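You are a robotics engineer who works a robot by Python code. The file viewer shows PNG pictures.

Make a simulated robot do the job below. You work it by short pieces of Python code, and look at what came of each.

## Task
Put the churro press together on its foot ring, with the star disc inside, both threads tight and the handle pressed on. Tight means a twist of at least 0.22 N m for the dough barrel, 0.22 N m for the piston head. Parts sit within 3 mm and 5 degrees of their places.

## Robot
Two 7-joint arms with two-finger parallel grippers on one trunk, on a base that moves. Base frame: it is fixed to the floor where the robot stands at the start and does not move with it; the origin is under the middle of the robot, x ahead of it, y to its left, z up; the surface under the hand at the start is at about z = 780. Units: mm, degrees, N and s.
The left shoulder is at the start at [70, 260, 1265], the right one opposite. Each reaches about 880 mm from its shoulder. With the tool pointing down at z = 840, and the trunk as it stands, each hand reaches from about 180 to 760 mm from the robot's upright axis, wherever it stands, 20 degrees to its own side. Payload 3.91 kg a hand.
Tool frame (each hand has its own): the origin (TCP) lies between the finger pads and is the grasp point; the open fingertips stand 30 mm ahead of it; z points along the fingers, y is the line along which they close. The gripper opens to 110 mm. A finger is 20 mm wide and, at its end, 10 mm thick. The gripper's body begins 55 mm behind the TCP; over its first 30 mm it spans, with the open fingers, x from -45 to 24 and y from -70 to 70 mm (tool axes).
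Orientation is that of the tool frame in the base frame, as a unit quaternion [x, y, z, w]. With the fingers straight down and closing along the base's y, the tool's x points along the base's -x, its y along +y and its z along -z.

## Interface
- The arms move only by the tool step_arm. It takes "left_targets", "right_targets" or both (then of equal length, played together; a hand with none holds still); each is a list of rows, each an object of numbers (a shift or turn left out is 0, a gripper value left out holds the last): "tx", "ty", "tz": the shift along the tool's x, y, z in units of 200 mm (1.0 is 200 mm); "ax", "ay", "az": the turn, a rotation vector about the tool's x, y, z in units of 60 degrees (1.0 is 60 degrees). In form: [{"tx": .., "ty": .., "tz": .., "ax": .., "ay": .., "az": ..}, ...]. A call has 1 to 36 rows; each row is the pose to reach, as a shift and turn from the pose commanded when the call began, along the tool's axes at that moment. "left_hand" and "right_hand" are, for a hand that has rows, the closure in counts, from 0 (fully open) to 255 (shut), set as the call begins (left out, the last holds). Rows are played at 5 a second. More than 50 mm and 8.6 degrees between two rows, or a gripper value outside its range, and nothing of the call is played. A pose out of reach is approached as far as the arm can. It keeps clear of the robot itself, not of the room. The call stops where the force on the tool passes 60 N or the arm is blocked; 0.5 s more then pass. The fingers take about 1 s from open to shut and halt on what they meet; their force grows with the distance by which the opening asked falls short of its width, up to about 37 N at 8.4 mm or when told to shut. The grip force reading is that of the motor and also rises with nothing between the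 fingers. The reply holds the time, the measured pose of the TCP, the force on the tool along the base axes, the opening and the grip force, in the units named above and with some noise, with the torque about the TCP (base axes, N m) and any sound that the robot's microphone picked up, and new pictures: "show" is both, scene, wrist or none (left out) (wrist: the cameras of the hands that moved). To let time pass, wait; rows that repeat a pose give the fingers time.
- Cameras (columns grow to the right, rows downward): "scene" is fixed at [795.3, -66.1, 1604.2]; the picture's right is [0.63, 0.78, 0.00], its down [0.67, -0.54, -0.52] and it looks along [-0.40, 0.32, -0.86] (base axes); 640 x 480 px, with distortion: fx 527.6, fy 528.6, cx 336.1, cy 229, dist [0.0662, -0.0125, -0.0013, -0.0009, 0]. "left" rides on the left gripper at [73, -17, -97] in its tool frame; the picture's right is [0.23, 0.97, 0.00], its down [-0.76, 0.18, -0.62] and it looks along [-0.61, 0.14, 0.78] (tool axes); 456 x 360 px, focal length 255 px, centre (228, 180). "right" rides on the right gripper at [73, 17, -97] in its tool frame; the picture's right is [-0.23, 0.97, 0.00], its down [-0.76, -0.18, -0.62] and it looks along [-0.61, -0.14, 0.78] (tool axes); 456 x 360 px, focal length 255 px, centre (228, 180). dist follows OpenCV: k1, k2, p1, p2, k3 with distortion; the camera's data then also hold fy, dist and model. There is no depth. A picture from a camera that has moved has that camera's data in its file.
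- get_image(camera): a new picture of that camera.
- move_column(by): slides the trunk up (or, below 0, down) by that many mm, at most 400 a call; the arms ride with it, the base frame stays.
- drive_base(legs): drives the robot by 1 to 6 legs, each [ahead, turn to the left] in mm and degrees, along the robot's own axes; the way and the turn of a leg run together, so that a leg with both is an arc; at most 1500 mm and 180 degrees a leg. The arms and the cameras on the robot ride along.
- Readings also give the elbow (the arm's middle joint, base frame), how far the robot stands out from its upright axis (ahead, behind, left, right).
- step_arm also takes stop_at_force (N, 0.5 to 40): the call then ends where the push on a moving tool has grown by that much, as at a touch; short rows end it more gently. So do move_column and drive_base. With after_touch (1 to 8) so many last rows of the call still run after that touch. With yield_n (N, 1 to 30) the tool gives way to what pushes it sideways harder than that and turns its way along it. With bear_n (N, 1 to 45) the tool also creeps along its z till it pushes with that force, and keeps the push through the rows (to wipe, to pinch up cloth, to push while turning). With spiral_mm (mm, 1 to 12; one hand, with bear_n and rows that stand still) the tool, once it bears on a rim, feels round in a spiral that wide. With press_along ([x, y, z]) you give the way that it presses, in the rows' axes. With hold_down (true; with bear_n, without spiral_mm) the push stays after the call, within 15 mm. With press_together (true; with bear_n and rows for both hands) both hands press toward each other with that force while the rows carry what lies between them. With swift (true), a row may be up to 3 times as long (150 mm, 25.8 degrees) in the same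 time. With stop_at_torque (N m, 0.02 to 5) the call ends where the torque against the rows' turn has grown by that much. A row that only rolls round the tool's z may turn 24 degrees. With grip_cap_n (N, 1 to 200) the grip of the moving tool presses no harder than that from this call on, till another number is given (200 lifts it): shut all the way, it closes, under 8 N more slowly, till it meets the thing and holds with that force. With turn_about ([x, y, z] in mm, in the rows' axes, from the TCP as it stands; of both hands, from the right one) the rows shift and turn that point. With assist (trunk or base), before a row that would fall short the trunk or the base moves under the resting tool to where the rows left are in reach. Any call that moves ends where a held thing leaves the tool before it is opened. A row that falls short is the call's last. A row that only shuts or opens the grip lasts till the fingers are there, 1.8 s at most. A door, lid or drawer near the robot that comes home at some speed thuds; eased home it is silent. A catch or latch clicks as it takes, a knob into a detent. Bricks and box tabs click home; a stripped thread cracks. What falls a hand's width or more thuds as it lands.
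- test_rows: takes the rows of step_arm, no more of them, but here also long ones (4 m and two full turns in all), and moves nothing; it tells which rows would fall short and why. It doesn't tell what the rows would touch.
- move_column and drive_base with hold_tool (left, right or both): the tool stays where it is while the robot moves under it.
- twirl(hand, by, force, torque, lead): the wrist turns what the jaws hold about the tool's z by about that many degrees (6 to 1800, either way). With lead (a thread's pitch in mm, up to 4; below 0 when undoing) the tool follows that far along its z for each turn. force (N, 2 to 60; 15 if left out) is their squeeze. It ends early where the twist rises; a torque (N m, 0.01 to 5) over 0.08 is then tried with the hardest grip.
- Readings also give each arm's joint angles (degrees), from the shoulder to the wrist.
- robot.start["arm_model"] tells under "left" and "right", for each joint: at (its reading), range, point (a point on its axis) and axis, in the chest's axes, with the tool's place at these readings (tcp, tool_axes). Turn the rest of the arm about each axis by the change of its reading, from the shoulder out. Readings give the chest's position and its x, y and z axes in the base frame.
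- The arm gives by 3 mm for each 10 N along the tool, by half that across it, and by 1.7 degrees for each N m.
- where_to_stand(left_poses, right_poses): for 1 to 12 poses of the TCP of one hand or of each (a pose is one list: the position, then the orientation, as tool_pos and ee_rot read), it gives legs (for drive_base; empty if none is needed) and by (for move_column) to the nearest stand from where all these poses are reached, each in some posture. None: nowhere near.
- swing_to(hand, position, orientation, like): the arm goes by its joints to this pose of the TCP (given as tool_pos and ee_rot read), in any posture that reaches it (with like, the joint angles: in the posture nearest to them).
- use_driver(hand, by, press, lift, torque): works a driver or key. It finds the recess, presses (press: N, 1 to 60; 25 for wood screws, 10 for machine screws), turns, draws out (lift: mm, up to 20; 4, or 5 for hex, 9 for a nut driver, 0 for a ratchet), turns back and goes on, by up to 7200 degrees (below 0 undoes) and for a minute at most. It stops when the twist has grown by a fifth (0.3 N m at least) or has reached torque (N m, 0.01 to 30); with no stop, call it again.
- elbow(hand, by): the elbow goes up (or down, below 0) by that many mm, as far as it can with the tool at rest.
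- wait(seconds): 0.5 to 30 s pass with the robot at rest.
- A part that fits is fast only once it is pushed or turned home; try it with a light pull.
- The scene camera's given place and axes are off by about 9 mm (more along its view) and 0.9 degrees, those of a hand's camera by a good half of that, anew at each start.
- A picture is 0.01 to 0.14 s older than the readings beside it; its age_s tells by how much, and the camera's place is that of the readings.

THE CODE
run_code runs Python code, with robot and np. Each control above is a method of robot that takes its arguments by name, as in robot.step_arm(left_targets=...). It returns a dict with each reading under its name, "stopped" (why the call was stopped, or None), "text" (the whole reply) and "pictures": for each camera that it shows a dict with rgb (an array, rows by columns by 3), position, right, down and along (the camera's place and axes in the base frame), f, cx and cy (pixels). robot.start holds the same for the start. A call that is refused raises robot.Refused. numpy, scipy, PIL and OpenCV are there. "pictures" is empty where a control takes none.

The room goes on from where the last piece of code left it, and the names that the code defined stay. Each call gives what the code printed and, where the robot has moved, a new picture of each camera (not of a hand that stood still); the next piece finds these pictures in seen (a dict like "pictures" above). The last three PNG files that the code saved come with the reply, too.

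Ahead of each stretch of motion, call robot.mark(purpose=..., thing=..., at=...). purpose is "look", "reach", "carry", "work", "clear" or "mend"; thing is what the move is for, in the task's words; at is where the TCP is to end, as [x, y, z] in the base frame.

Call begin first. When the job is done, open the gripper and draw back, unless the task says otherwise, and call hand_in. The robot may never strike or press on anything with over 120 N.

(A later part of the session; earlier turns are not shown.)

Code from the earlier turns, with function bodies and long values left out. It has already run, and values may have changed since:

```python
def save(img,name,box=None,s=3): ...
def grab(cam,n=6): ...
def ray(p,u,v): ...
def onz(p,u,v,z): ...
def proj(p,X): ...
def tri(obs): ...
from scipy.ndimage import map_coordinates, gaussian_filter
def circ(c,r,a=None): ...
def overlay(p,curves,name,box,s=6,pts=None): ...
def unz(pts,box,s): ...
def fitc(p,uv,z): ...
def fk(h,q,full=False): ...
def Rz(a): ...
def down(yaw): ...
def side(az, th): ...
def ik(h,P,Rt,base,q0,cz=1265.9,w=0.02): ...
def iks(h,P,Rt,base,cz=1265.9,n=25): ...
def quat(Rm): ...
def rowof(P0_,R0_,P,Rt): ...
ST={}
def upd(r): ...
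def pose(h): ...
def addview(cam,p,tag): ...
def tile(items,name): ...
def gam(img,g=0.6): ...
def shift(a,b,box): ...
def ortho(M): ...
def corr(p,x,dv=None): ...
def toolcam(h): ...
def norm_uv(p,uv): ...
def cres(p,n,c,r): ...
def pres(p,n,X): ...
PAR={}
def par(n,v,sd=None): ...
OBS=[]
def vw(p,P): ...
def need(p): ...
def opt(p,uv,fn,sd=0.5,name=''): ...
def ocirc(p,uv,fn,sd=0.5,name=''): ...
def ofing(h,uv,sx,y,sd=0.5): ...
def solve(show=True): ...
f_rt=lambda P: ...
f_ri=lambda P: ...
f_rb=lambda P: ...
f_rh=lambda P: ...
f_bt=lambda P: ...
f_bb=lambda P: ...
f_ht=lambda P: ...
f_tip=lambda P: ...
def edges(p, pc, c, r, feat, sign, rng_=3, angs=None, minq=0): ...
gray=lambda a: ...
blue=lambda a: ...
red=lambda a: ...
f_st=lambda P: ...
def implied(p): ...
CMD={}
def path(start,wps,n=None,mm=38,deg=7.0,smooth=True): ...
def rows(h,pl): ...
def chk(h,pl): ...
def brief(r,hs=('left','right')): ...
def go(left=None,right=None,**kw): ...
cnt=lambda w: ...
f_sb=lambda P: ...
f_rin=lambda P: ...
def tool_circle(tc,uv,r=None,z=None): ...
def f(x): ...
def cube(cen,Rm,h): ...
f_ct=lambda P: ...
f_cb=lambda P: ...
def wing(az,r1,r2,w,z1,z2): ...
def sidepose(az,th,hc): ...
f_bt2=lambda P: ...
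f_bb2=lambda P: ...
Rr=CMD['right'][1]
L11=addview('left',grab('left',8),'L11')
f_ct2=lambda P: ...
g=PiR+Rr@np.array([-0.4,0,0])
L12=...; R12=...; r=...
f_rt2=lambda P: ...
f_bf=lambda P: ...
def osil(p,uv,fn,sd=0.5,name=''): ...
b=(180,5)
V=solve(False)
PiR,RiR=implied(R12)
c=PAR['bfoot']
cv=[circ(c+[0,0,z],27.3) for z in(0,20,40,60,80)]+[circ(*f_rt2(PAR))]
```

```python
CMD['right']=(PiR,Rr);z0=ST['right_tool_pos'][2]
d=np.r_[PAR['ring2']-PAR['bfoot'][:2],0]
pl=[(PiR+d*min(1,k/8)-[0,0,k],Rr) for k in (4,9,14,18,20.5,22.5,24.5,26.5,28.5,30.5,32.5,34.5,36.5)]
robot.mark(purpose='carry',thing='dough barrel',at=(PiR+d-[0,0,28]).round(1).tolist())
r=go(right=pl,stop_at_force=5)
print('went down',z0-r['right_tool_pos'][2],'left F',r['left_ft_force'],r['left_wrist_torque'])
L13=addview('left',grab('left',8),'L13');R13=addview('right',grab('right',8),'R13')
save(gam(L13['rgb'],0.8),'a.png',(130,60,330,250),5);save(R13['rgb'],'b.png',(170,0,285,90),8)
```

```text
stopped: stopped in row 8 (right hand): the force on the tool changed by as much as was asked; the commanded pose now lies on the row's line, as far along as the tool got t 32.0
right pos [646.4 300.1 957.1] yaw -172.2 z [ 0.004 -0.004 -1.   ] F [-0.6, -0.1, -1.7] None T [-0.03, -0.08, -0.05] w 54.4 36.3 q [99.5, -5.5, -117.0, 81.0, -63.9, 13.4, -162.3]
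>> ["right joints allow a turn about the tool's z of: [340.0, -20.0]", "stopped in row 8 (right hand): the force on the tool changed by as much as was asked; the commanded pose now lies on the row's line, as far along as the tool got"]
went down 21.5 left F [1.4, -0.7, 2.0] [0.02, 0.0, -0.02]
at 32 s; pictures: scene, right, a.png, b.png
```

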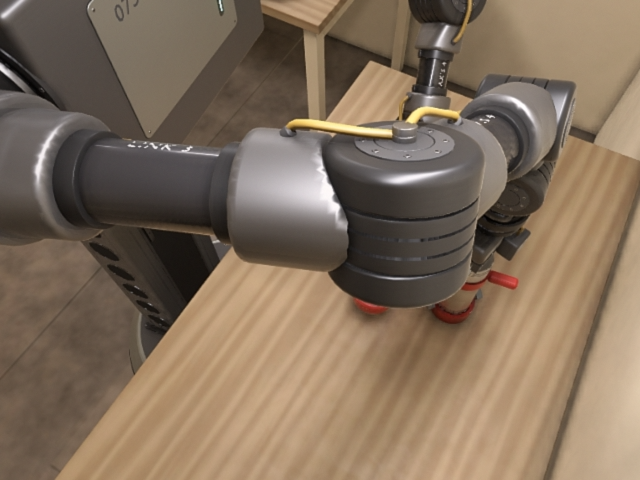

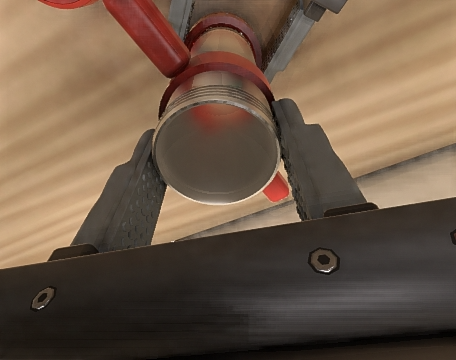

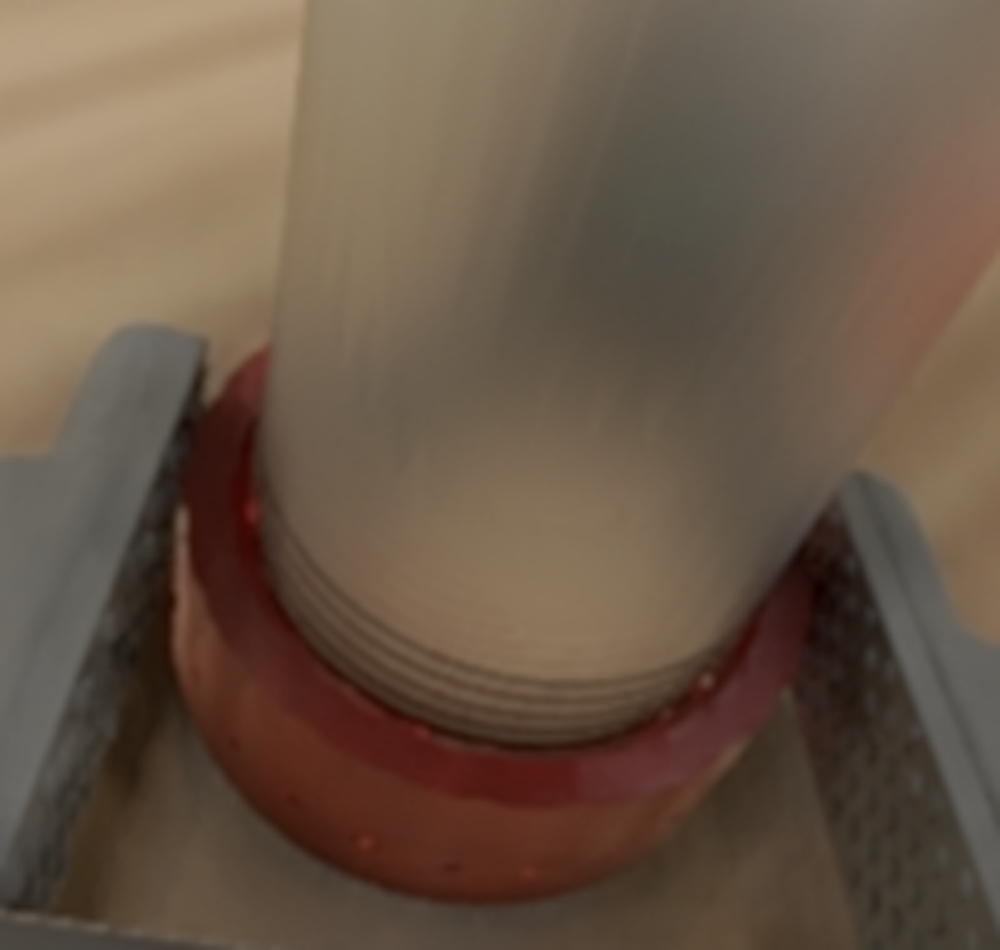

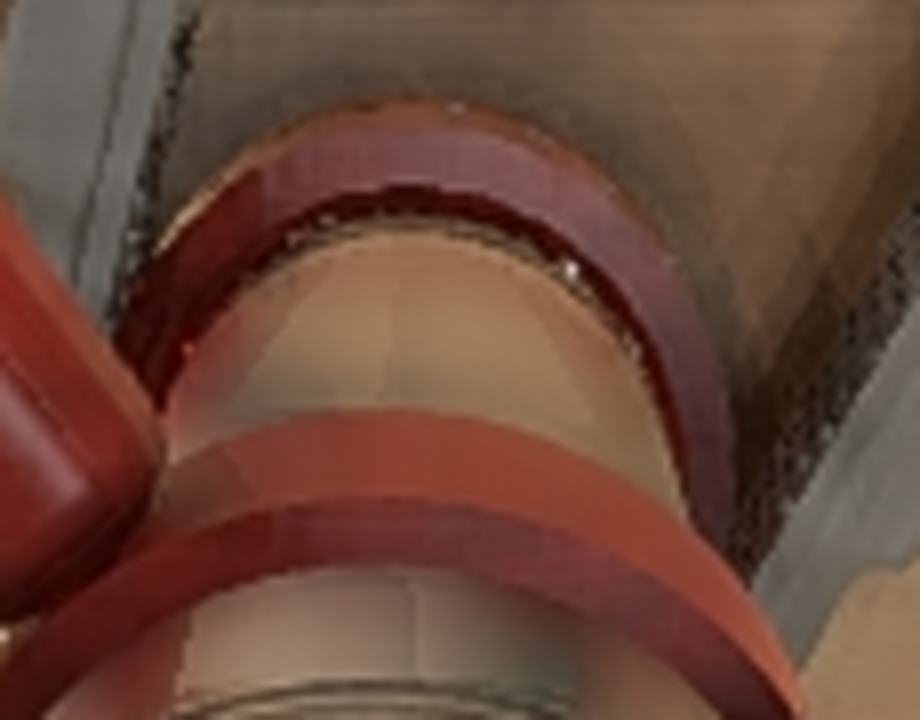

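```python
v=V['L12'];Rc=np.stack([v['right'],v['down'],v['along']],1)
C=np.array([[i,j,k] for i in(-12,12) for j in(-12,12) for k in(-22,0)])@Rc.T+v['position']
print(np.c_[np.linalg.norm(C[:,:2]-PAR['ring2'],axis=1),C[:,2]-PAR['tz']].round(1))
CMD['right']=(CMD['right'][0],Rr)
robot.mark(purpose='work',thing='dough barrel',at=(CMD['right'][0]-[0,0,5]).round(1).tolist())
z1=ST['right_tool_pos'][2]
r=upd(robot.step_arm(right_targets=[dict(tz=0)]*5,bear_n=9))
brief(r);print('sank',z1-r['right_tool_pos'][2])
L14=addview('left',grab('left',8),'L14')
save(gam(L14['rgb'],0.8),'a.png',(130,60,330,250),5)
```

```text
[[ 98.  153.2]
 [ 85.2 135.4]
 [115.2 140. ]
 [102.2 122.2]
 [ 90.4 158.4]
 [ 77.5 140.6]
 [109.5 145.2]
 [ 96.6 127.4]]
stopped: None t 33.2
left pos [625.7 310.  811.6] yaw -27.8 z [ 0.846 -0.446 -0.291] F [-0.4, 0.3, 0.2] [1.26, 0.68, 0.04] T [0.02, -0.03, 0.01] w 69.1 36.8 q [54.6, 26.2, -121.1, 88.2, 35.1, -9.5, -118.6]
right pos [646.1 300.  956.9] yaw -172.1 z [ 0.004 -0.002 -1.   ] F [-1.2, -2.2, 6.9] [-0.83, -1.34, 6.19] T [-0.08, -0.06, -0.01] w 54.4 37.2 q [99.4, -5.5, -117.1, 80.9, -63.8, 13.3, -162.3]
>> ["right joints allow a turn about the tool's z of: [340.0, -20.0]"]
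sank 0.20000000000004547
at 33 s; pictures: scene, a.png
```

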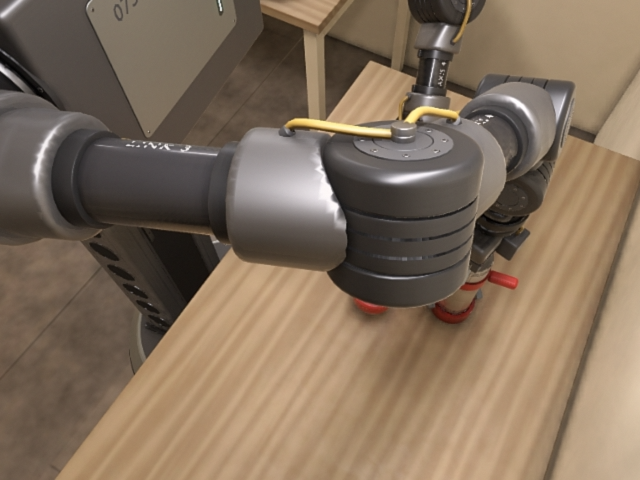

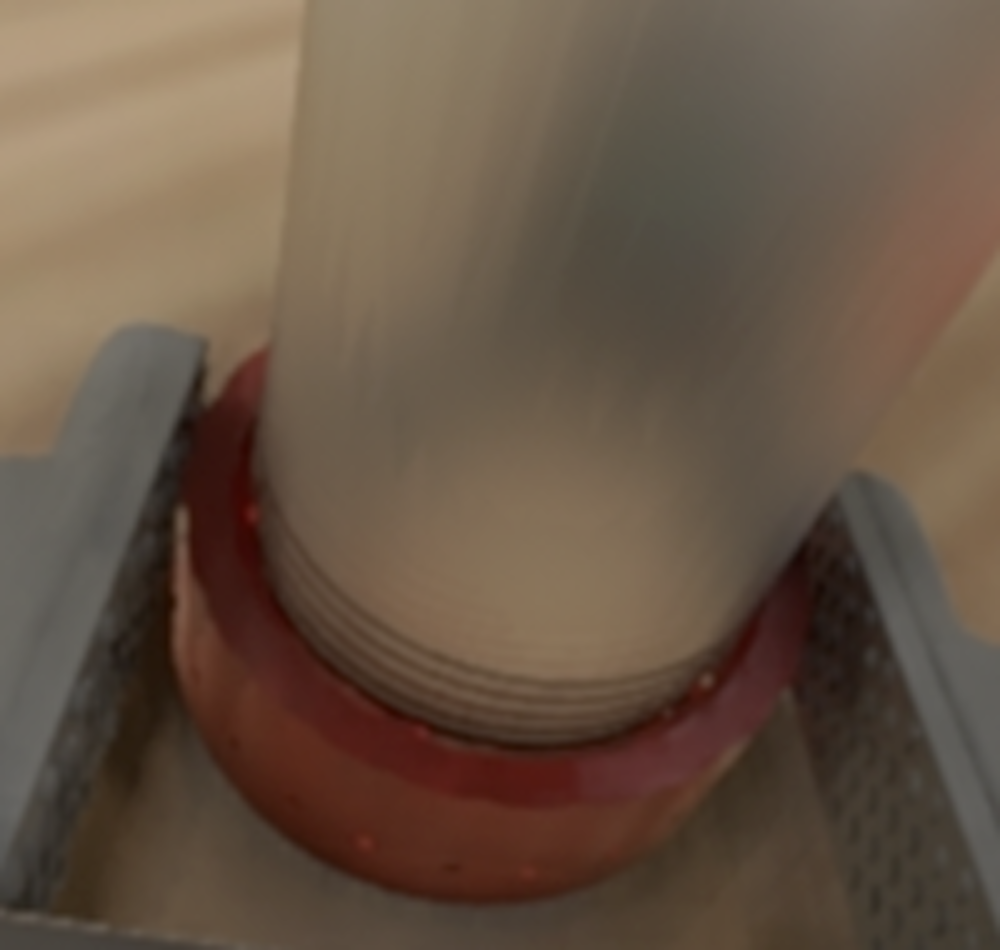

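```python
R14=addview('right',grab('right',10),'R14')
par('bfoot2',np.r_[PAR['ring2'],803.5])
f_bf2=lambda P:(P['bfoot2'],P['bro'][0])
b=(130,60)
rt14=unz([(187,500),(205,410),(265,350),(205,590),(290,700),(400,770),(540,806),(660,790),(760,720),(810,630)],b,5)
ocirc(L14,unz([(222,400),(240,328),(295,267),(370,237),(450,232),(540,255),(635,312),(703,392),(729,472),(705,555),(640,618),(530,648),(415,630),(312,568),(240,475)],(110,60),4),f_rt2,0.4,'rt2')
print('ring shift in left cam',shift(L11,L14,(175,205,270,245)))
ocirc(L14,unz([(262,555),(295,622),(360,686),(440,728),(530,747),(610,738),(680,703),(735,645)],b,5),f_bf2,0.3,'bf2')
osil(L14,unz([(303,20),(290,170),(272,340),(800,537),(880,425),(990,275)],b,5),lambda P:(P['bfoot2'],P['bard'][1]+0.3),0.6,'sil')
b=(170,0)
ocirc(R14,unz([(115,345),(160,255),(250,172),(340,135),(430,125),(520,148),(610,210),(690,310),(732,420),(738,520)],b,8),f_rt2,0.4,'rt2')
ocirc(R14,unz([(175,375),(235,290),(320,232),(410,214),(500,232),(580,285),(640,360)],b,8),f_bf2,0.4,'bf2')
V=solve(False)
print('ring2',PAR['ring2'],'foot',PAR['bfoot2'],PAR['bro'],'offset',PAR['ring2']-PAR['bfoot2'][:2],'ring top',f_rt2(PAR)[0])
print([(n,round(float(np.sqrt(np.mean(o(PAR,V)**2))),1)) for n,o in OBS if '14' in n])
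PiR,RiR=implied(R14);print(PiR,RiR[:,2],'foot in tool',RiR.T@(PAR['bfoot2']-PiR))
cv=[circ(*f_bf2(PAR)),circ(*f_rt2(PAR)),circ(f_rt2(PAR)[0],29.8)]
overlay(V['L14'],cv,'a.png',(150,110,310,250),6);overlay(V['R14'],cv,'b.png',(170,0,285,90),8)
s14=grab('scene');save(s14['rgb'],'c.png',(420,270,500,335),12)
```

```text
Traceback (most recent call last):
  File "code41", line 8, in <module>
    print('ring shift in left cam',shift(L11,L14,(175,205,270,245)))
                                   ~~~~~^^^^^^^^^^^^^^^^^^^^^^^^^^^
  File "code11", line 5, in shift
    W=np.eye(2,3,dtype=np.float32);cv2.findTransformECC(g(a),g(b),W,cv2.MOTION_TRANSLATION,(3,100,1e-6),None,3);return W[:,2]
                                   ~~~~~~~~~~~~~~~~~~~~^^^^^^^^^^^^^^^^^^^^^^^^^^^^^^^^^^^^^^^^^^^^^^^^^^^^^^^^
cv2.error: OpenCV(4.12.0) /io/opencv/modules/video/src/ecc.cpp:589: error: (-7:Iterations do not converge) The algorithm stopped before its convergence. The correlation is going to be minimized. Images may be uncorrelated or non-overlapped in function 'findTransformECC'
at 33 s; pictures: none, as the robot has not moved
```

```python
b=(130,60)
ocirc(L14,unz([(262,555),(295,622),(360,686),(440,728),(530,747),(610,738),(680,703),(735,645)],b,5),f_bf2,0.3,'bf2')
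osil(L14,unz([(303,20),(290,170),(272,340),(800,537),(880,425),(990,275)],b,5),lambda P:(P['bfoot2'],P['bard'][1]+0.3),0.6,'sil')
b=(170,0)
ocirc(R14,unz([(115,345),(160,255),(250,172),(340,135),(430,125),(520,148),(610,210),(690,310),(732,420),(738,520)],b,8),f_rt2,0.4,'rt2')
ocirc(R14,unz([(175,375),(235,290),(320,232),(410,214),(500,232),(580,285),(640,360)],b,8),f_bf2,0.4,'bf2')
V=solve(False)
print('ring2',PAR['ring2'],'foot',PAR['bfoot2'],PAR['bro'],'offset',PAR['ring2']-PAR['bfoot2'][:2],'ring top',f_rt2(PAR)[0])
print([(n,round(float(np.sqrt(np.mean(o(PAR,V)**2))),1)) for n,o in OBS if '14' in n])
PiR,RiR=implied(R14);print(PiR,RiR[:,2],'foot in tool',RiR.T@(PAR['bfoot2']-PiR))
cv=[circ(*f_bf2(PAR)),circ(*f_rt2(PAR)),circ(f_rt2(PAR)[0],29.8)]
overlay(V['L14']|{'rgb':gam(L14['rgb'],0.7)},cv,'a.png',(150,110,310,250),6);overlay(V['R14'],cv,'b.png',(170,0,285,90),8)
s14=grab('scene');save(s14['rgb'],'c.png',(420,270,500,335),12)
```

```text
ring2 [644.71828692 299.48330515] foot [644.78053024 299.0440681  804.43528394] [27.78536752] offset [-0.06224332  0.43923706] ring top [644.71828692 299.48330515 804.89491341]
[('L14:rt2', 1.6), ('L14:bf2', 1.3), ('L14:sil', 1.1), ('R14:rt2', 0.9), ('R14:bf2', 0.7)]
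[645.37741903 300.47309246 955.83693649] [ 0.00314866 -0.00212687 -0.99999278] foot in tool [  1.2165235   -0.94771793 151.40171955]
at 33 s; pictures: a.png, b.png, c.png
```

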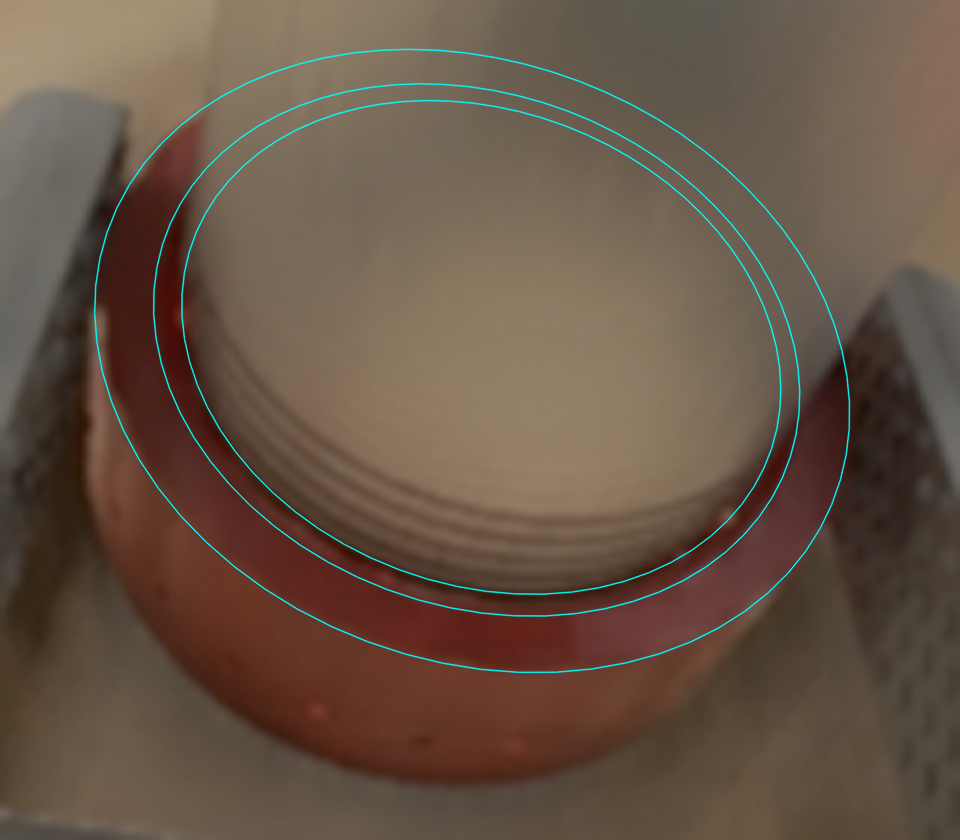

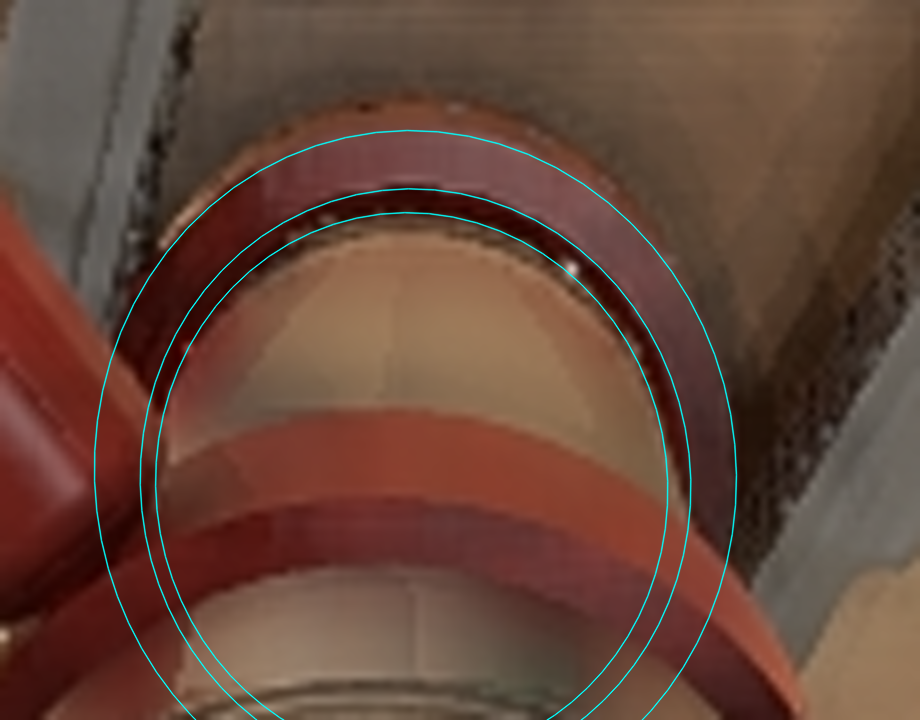

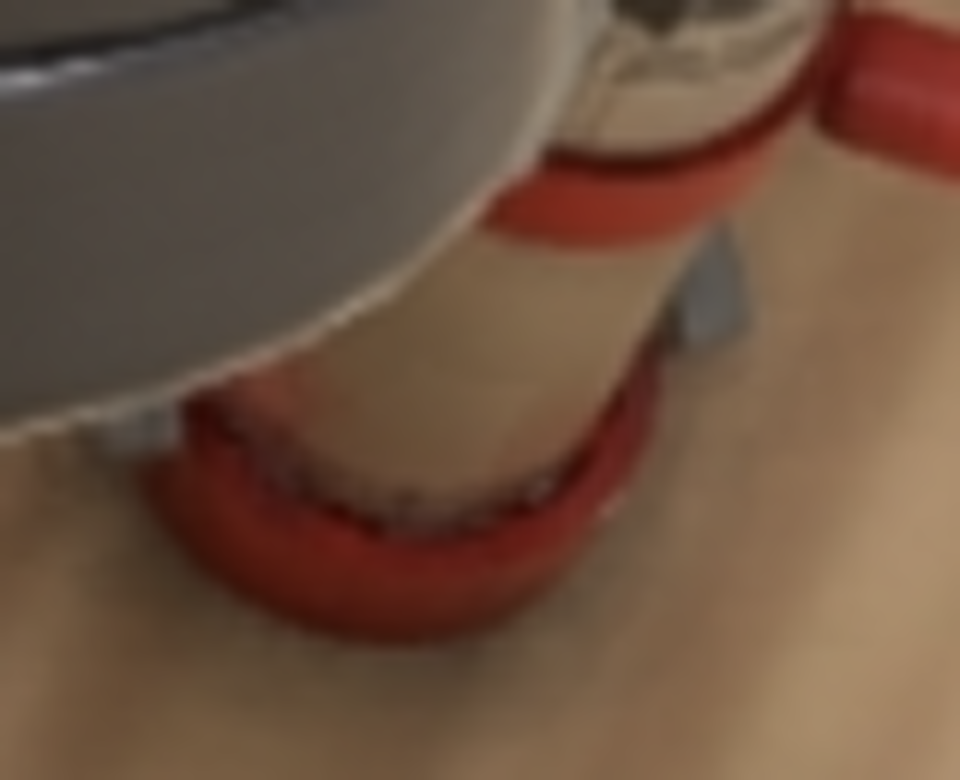

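```python
z1=ST['right_tool_pos'][2]
robot.mark(purpose='work',thing='dough barrel',at=[645,300,950])
r=upd(robot.step_arm(right_targets=[dict(tz=0)]*2,bear_n=10,spiral_mm=3))
brief(r);print('sank',z1-r['right_tool_pos'][2])
L15=addview('left',grab('left',8),'L15')
save(gam(L15['rgb'],0.8),'a.png',(130,60,330,250),5)
```

```text
stopped: None t 49.8
left pos [626.1 309.8 811.8] yaw -28.7 z [ 0.846 -0.447 -0.291] F [2.0, 0.5, -0.3] [0.38, 0.76, 0.16] T [0.06, -0.03, 0.03] w 69.1 37.1 q [54.6, 26.2, -121.1, 88.3, 35.2, -9.7, -118.8]
right pos [646.4 297.3 958. ] yaw -172.8 z [-0.002  0.006 -1.   ] F [-1.5, 3.2, 6.2] [-0.39, -0.71, 5.98] T [0.16, 0.15, 0.04] w 54.4 37.3 q [99.5, -4.7, -117.0, 81.5, -63.3, 13.3, -161.8]
>> ["right joints allow a turn about the tool's z of: [340.0, -20.0]", 'the right tool went since the first touch: [1.5, -1.4, 0.2]']
sank -1.1000000000000227
at 50 s; pictures: scene, a.png
```

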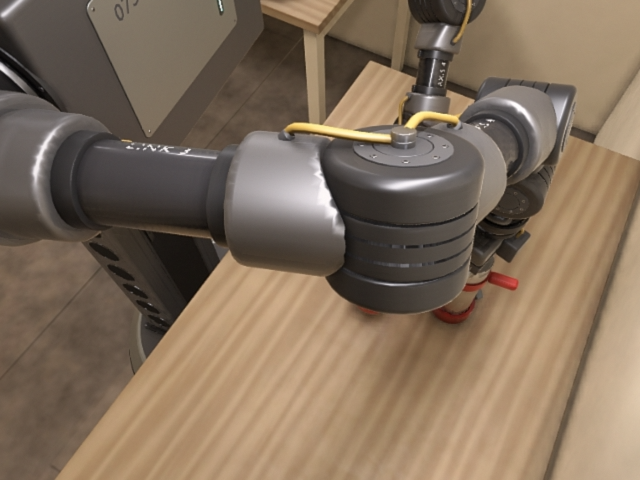

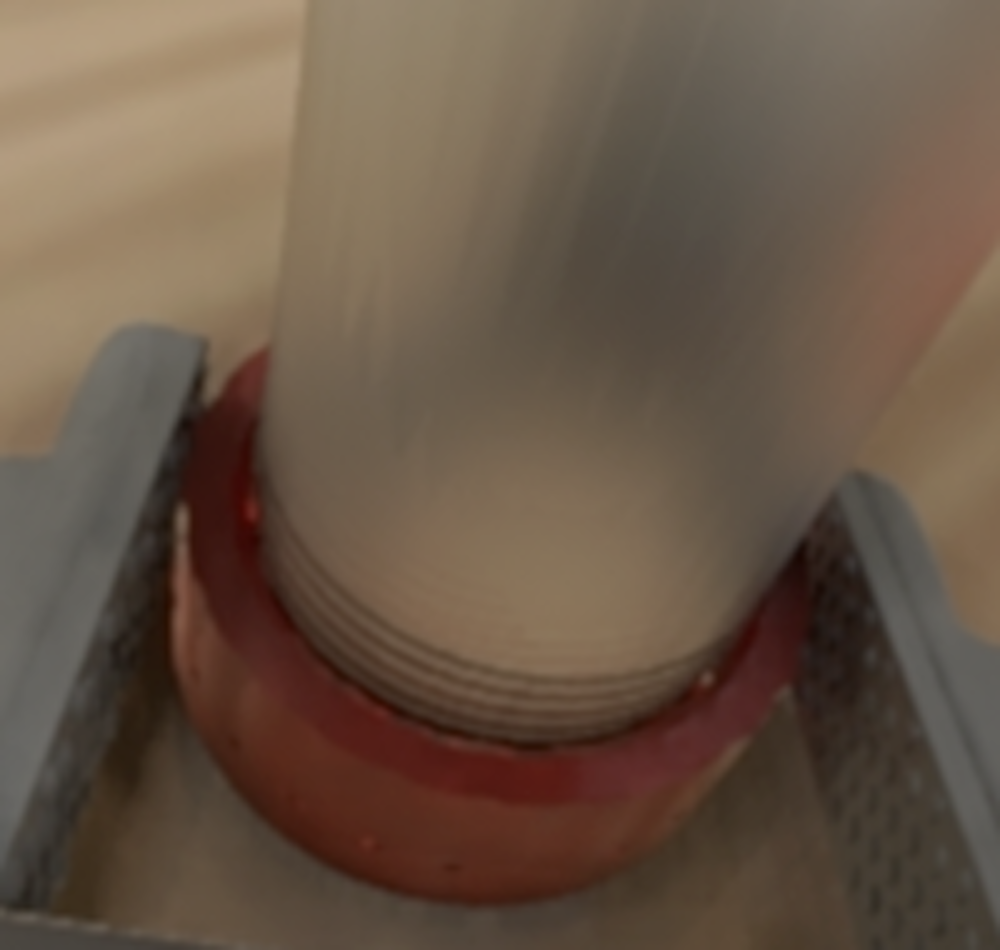

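```python
def turnrows(total,step,shift=(0,0,0),ramp=2):
    n=int(np.ceil(abs(total)/step))+ramp
    v=np.minimum(1,np.minimum((np.arange(n)+.5)/ramp,(n-np.arange(n)-.5)/ramp));u=np.cumsum(v)/v.sum()*total
    return [dict(tx=float(shift[0])/200,ty=float(shift[1])/200,tz=float(shift[2])/200,az=float(a/60)) for a in u]
P,Rt=pose('right');sh=Rt.T@np.array([-1.1,2.4,0])
rw=turnrows(324,15,(sh[0],sh[1],0));rw=[dict(rw[0],az=0.)]+rw
print(len(rw),robot.test_rows(right_targets=rw)['text'])
robot.mark(purpose='work',thing='dough barrel',at=[645,300,953])
z1=P[2]
r=upd(robot.step_arm(right_targets=rw,bear_n=8,stop_at_torque=0.18))
brief(r);print('sank',z1-r['right_tool_pos'][2])
L16=addview('left',grab('left',8),'L16')
save(gam(L16['rgb'],0.8),'a.png',(130,60,330,250),5)
```

```text
25 every row is in reach
stopped: None t 55.2
left pos [626.1 309.8 811.6] yaw -28.6 z [ 0.846 -0.448 -0.289] F [2.5, -0.1, 1.1] None T [0.05, -0.22, 0.02] w 69.1 36.9 q [54.5, 26.2, -121.1, 88.2, 35.3, -9.5, -118.8]
right pos [646.  301.3 953.4] yaw -135.8 z [-0.008 -0.001 -1.   ] F [-1.6, 1.9, 3.8] None T [0.09, 0.28, 0.04] w 54.4 36.6 q [86.7, -2.4, -94.5, 74.5, -84.8, -1.5, 150.9]
>> ["right joints allow a turn about the tool's z of: [20.0, -350.0]"]
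sank 4.600000000000023
at 55 s; pictures: scene, right, a.png
```

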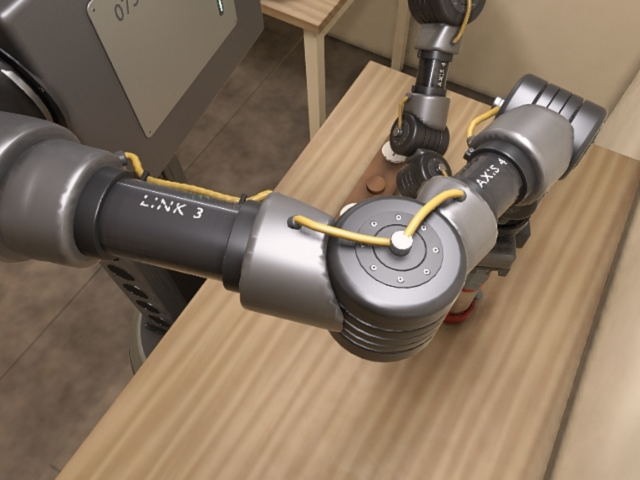

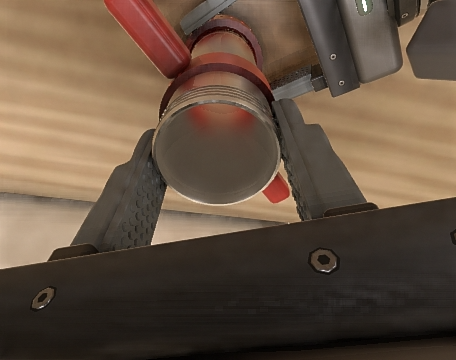

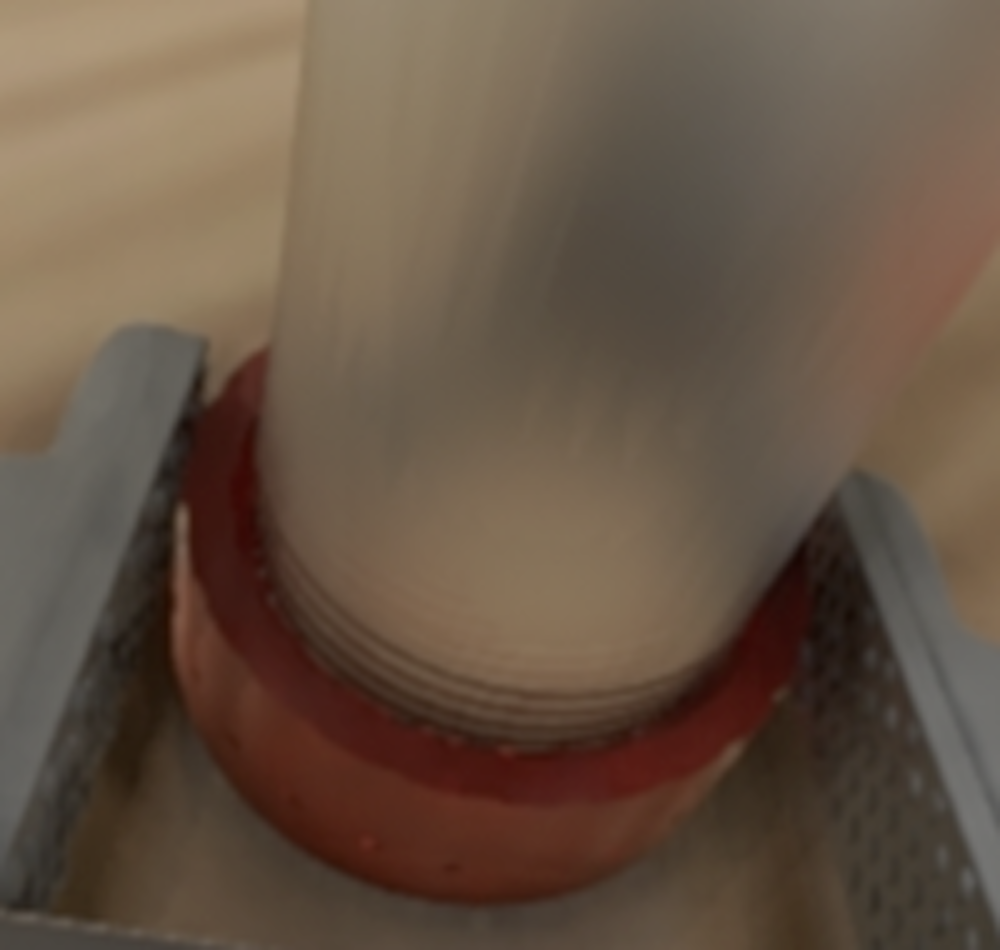

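```python
def groove(img,zs,az=np.arange(135,185,2),r=27.5):
    v=V['L14'];F=gray(img['rgb'].astype(float));out=[]
    for z in zs:
        uv=proj(v,circ(np.r_[PAR['ring2'],z],r,np.radians(az)));out.append(map_coordinates(F,[uv[:,1],uv[:,0]],order=3).mean())
    return np.array(out)
from scipy.signal import argrelmin
zs=np.arange(800,822,0.1)
for nm,p in(('14',L14),('15',L15),('16',L16)):
    g=groove(p,zs);print(nm,zs[argrelmin(g,order=4)[0]].round(1))
```

```text
14 [800.4 803.8 806.7 809.7 812.9 815.9]
15 [800.2 804.3 807.2 810.2 813.5 816.4]
16 [801.5 804.4 807.4 810.5 813.7]
at 55 s; pictures: none, as the robot has not moved
```

```python
robot.mark(purpose='work',thing='dough barrel',at=[645,300,953])
rw=turnrows(-320,22,(0,0,-2),ramp=2);rw=[dict(rw[0],az=0.)]+rw
r=upd(robot.step_arm(right_targets=rw,right_hand=cnt(64)))
brief(r)
R17=addview('right',grab('right',8),'R17')
save(R17['rgb'],'a.png',(130,0,330,220),4)
tr=dict(V['right'])
e=edges(R17,tr,np.array([0,0,4.]),26,gray,1,5,np.arange(0,360,6))
overlay(tr|{'rgb':R17['rgb']},[circ([-0.3,0.1,3.9],26.9)],'b.png',(130,0,330,220),4,e)
```

```text
stopped: None t 59.2
left pos [625.7 310.  811.6] yaw -27.8 z [ 0.846 -0.446 -0.291] F [0.6, -0.4, -0.2] None T [0.04, -0.06, 0.03] w 69.1 36.9 q [54.4, 26.2, -121.0, 88.0, 35.2, -9.3, -118.7]
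right pos [645.4 298.2 952.4] yaw -176.2 z [ 0.002  0.    -1.   ] F [-0.3, 0.2, 0.4] None T [0.04, 0.01, 0.01] w 63.5 0.0 q [105.5, -9.0, -129.8, 83.9, -49.2, 19.2, -151.1]
>> ["right joints allow a turn about the tool's z of: [340.0, -30.0]"]
at 59 s; pictures: scene, right, a.png, b.png
```

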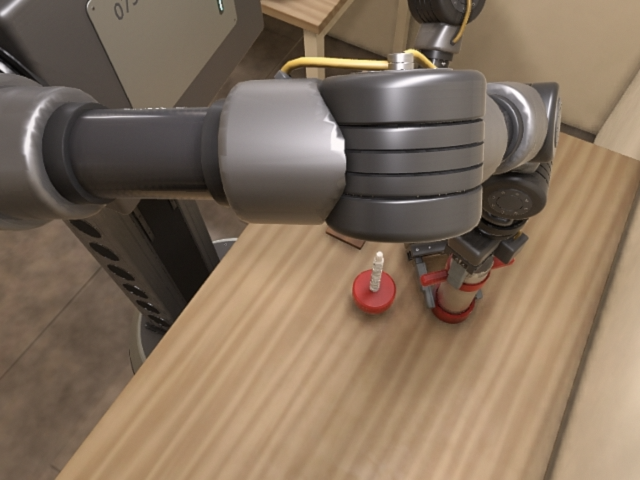

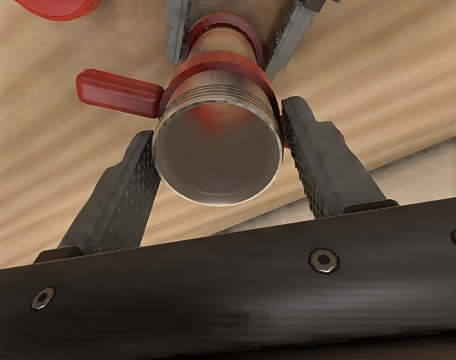

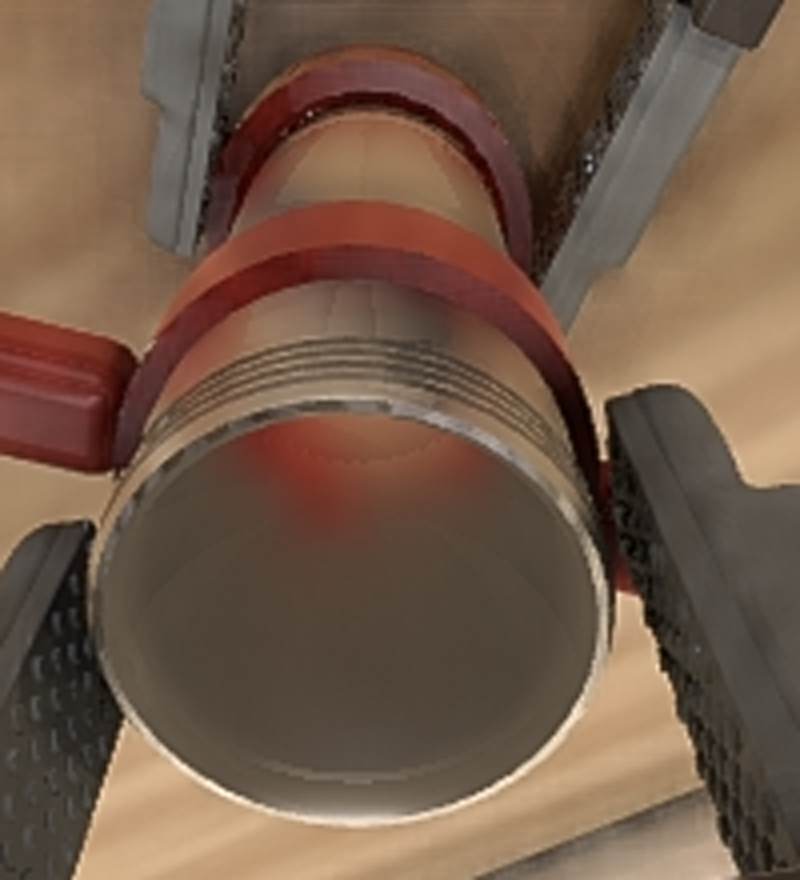

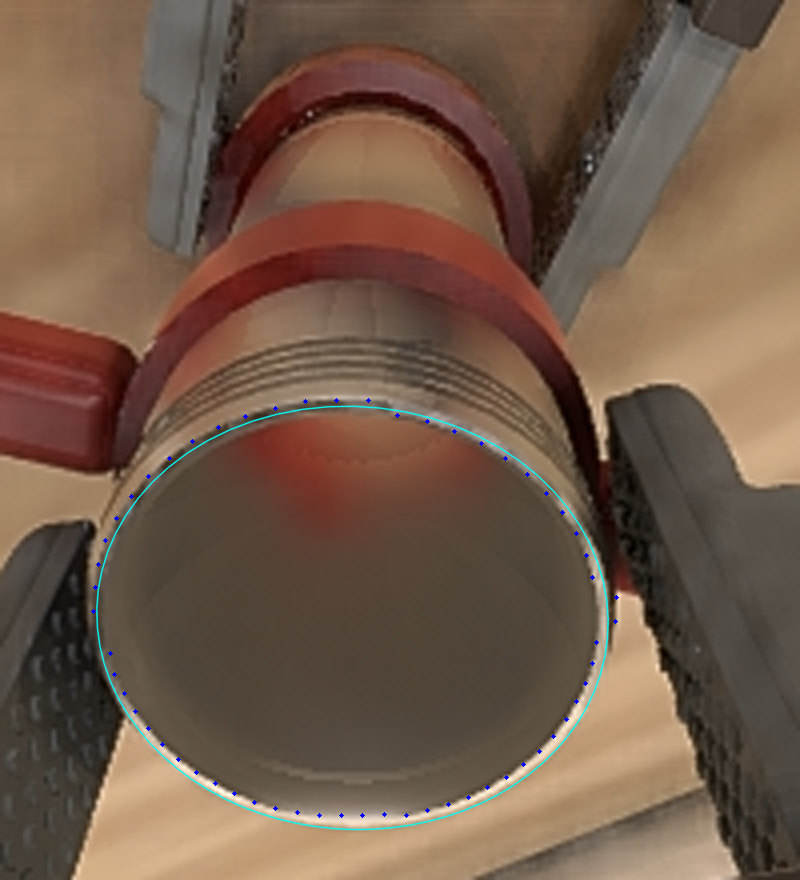

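```python
robot.mark(purpose='work',thing='dough barrel',at=[645,300,944])
r=upd(robot.twirl(hand='right',by=1260,force=20,lead=3))
brief(r)
L18=addview('left',grab('left',8),'L18')
g=groove(L18,zs);print(zs[argrelmin(g,order=4)[0]].round(1))
save(gam(L18['rgb'],0.8),'a.png',(130,60,330,250),5)
```

```text
stopped: it turns too hard, or the strokes slip, at about 0.86 N m t 112.5
left pos [625.6 310.  811.5] yaw -28.0 z [ 0.845 -0.447 -0.293] F [-0.8, -0.2, 0.6] [-0.57, -0.25, 0.1] T [0.03, -0.03, 0.02] w 68.0 35.5 q [54.4, 26.2, -121.0, 88.1, 35.1, -9.4, -118.7]
right pos [642.2 300.1 946.6] yaw 16.2 z [ 0.008 -0.003 -1.   ] F [0.7, 0.9, 0.8] [0.29, 0.14, 0.21] T [0.0, 0.02, -0.01] w 68.5 0.1 q [92.8, -4.0, -107.7, 78.4, -73.4, 5.9, 4.8]
>> ['fingers rolled: 768.0', 'strokes: 7', 'stopped: it turns too hard, or the strokes slip, at about 0.86 N m']
[802.8 806.1]
at 113 s; pictures: scene, right, a.png
```

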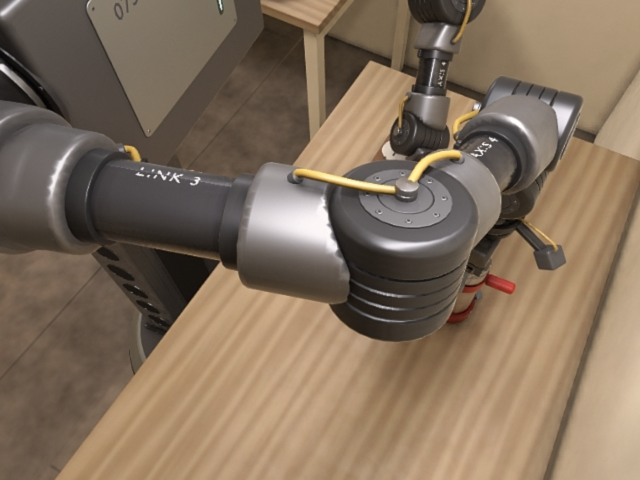

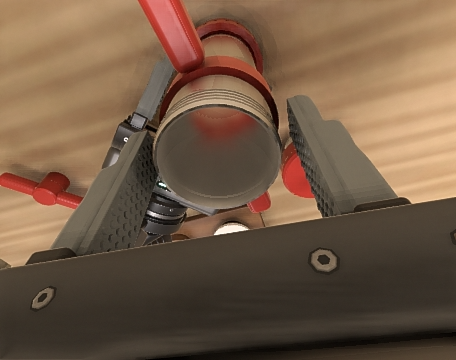

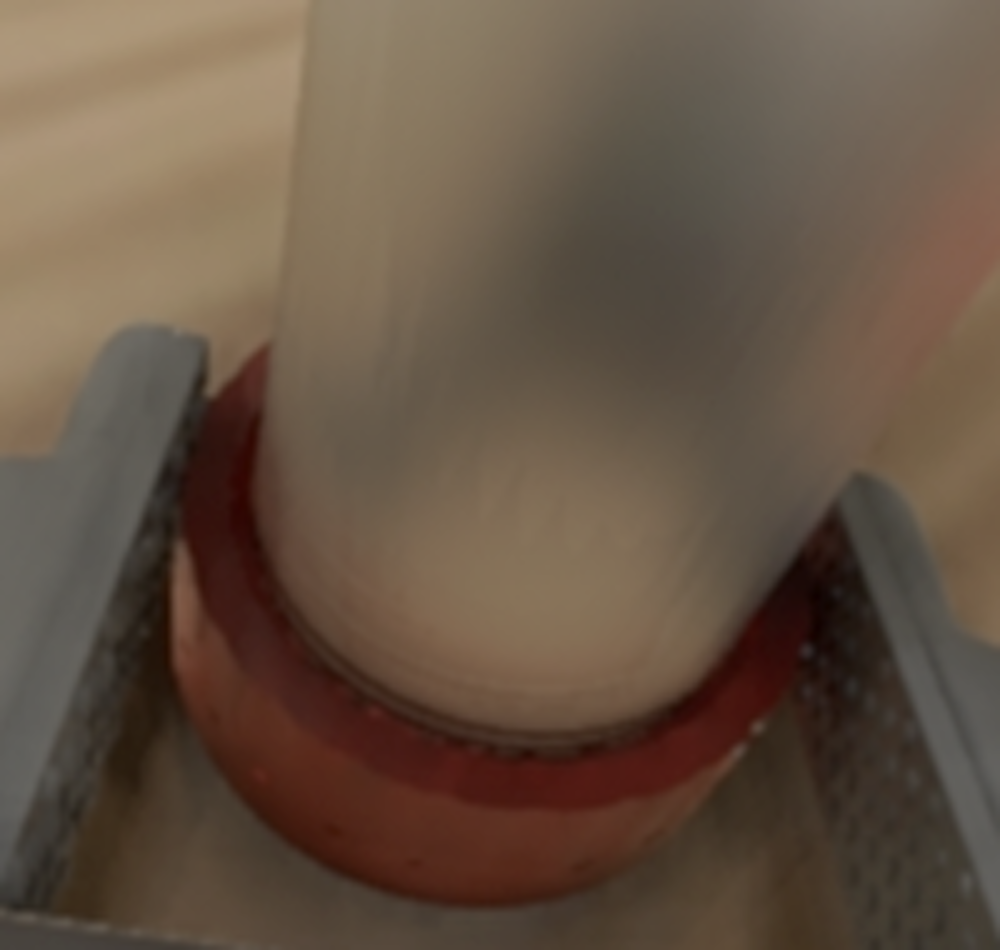

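```python
R18=addview('right',grab('right',8),'R18')
P,Rt=pose('right');CMD['right']=(P,Rt);top_ref=P.copy()
hd=PAR['head']
hv=np.r_[hd,992]
pl=path(CMD['right'],[(P+[0,0,22],down(36)),(P+[-4,-4,45],down(62)),(np.r_[(P[:2]+hd)/2,1001],down(122)),(hv,down(186))],n=24,deg=7)
print(chk('right',pl));t=robot.test_rows(right_targets=rows('right',pl))['text'];print(t)
if 'short' not in t:
    robot.mark(purpose='reach',thing='piston head',at=hv.round(1).tolist())
    r=go(right=pl)
    R19=addview('right',grab('right',8),'R19')
    save(R19['rgb'],'a.png',(150,0,310,160),6)
```

```text
(np.float64(9.2), np.float64(7.6))
every row is in reach
stopped: None t 117.6
right pos [556.8 201.2 990.9] yaw -174.2 z [-0.004  0.002 -1.   ] F [0.5, -0.4, 0.1] None T [0.02, 0.01, 0.0] w 68.5 0.0 q [112.0, -0.7, -121.4, 118.0, -52.3, 5.9, -133.2]
>> ["right joints allow a turn about the tool's z of: [310.0, -40.0]"]
at 118 s; pictures: scene, right, a.png
```

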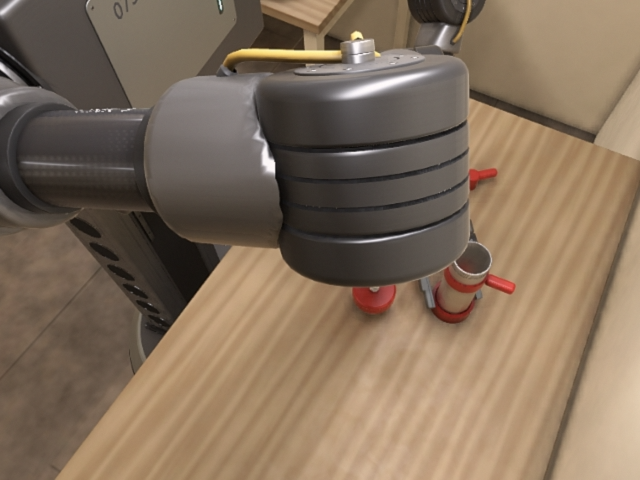

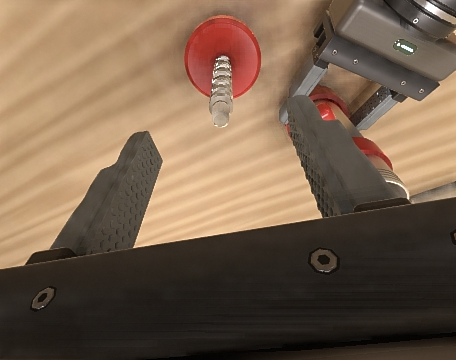

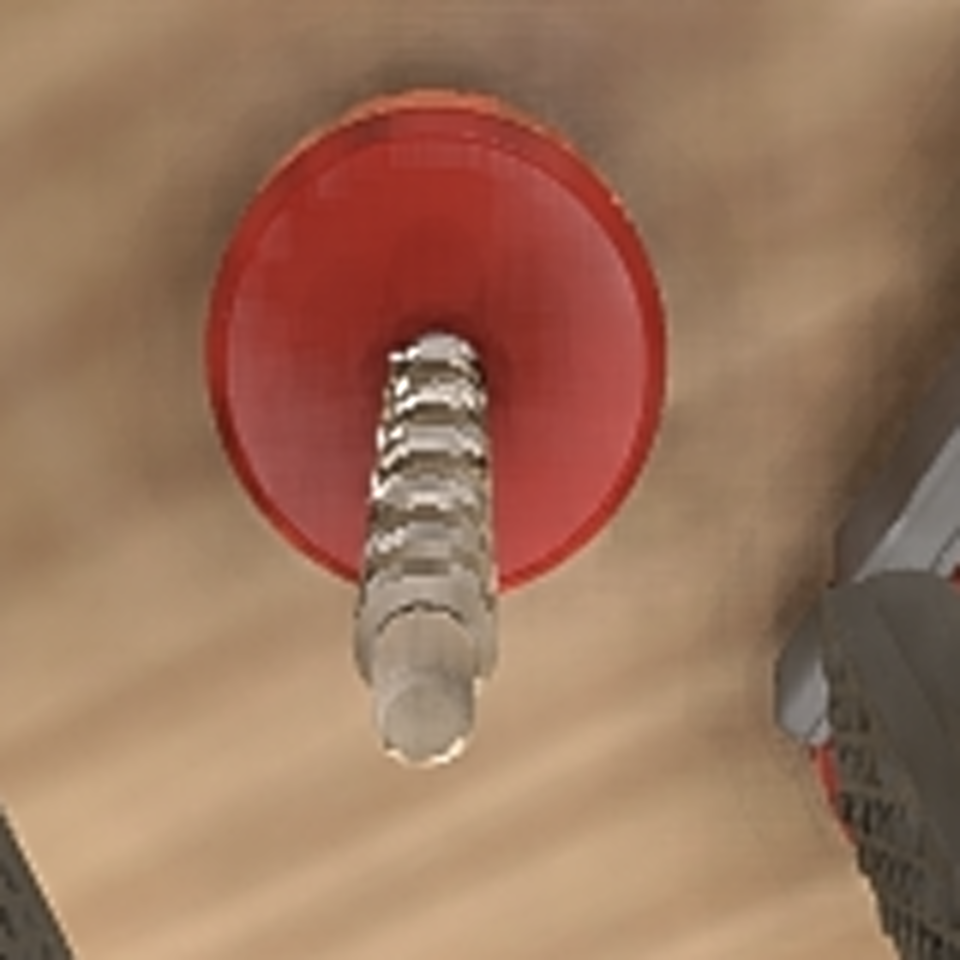

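```python
b=(150,0)
par('hface',[32,7,4.8,15])
f_hf=lambda P:(np.r_[P['head'],P['tz']+P['headd'][0]+1],P['hface'][0])
ocirc(R19,unz([(228,360),(245,260),(320,168),(430,134),(540,165),(620,250),(646,350),(625,455),(560,545),(500,579),(350,565),(275,495)],b,6),f_hf,0.4,'hf')
opt(R19,unz([(423,724)],b,6)[0],f_tip,0.5,'tip')
s19=addview('scene',grab('scene'),'s19')
save(s19['rgb'],'b.png',(420,230,530,335),9)
V=solve(False)
PiR,RiR=implied(R19);print(PiR,RiR[:,2],PAR['head'],PAR['headd'],PAR['hface'],'tip in tool',RiR.T@(f_tip(PAR)-PiR),'face',RiR.T@(f_hf(PAR)[0]-PiR))
t=f_tip(PAR)
overlay(V['R19'],[circ(*f_hf(PAR)),circ(t,4),circ(t-[0,0,2],4.8),circ(t-[0,0,16],4.8),circ(t-[0,0,16],7),circ(f_hf(PAR)[0],7)],'a.png',(150,0,310,160),6)
overlay(V['s19'],[circ(np.r_[PAR['ring2'],PAR['tz']+12+PAR['bard'][0]],27),circ(*f_rt2(PAR))],'c.png',(420,230,530,335),9)
```

```text
code12:56: RuntimeWarning: invalid value encountered in sqrt
  PAR.update(un(s.x));sd=un(np.sqrt(np.diag(np.linalg.pinv(s.jac.T@s.jac))))
[556.81127034 201.39751451 991.10803746] [-0.00329984  0.00188321 -0.99999278] [557.08999934 201.55273245] [ 51.47247777  33.69656081 167.02396511] [ 3.13585184e+01 -2.04000631e+04  7.43496199e+04 -4.40940974e+05] tip in tool [-4.29432406e-01  2.78795678e-02  4.40959632e+01] face [ -0.78307734  -0.2258082  158.64662377]
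at 118 s; pictures: b.png, a.png, c.png
```

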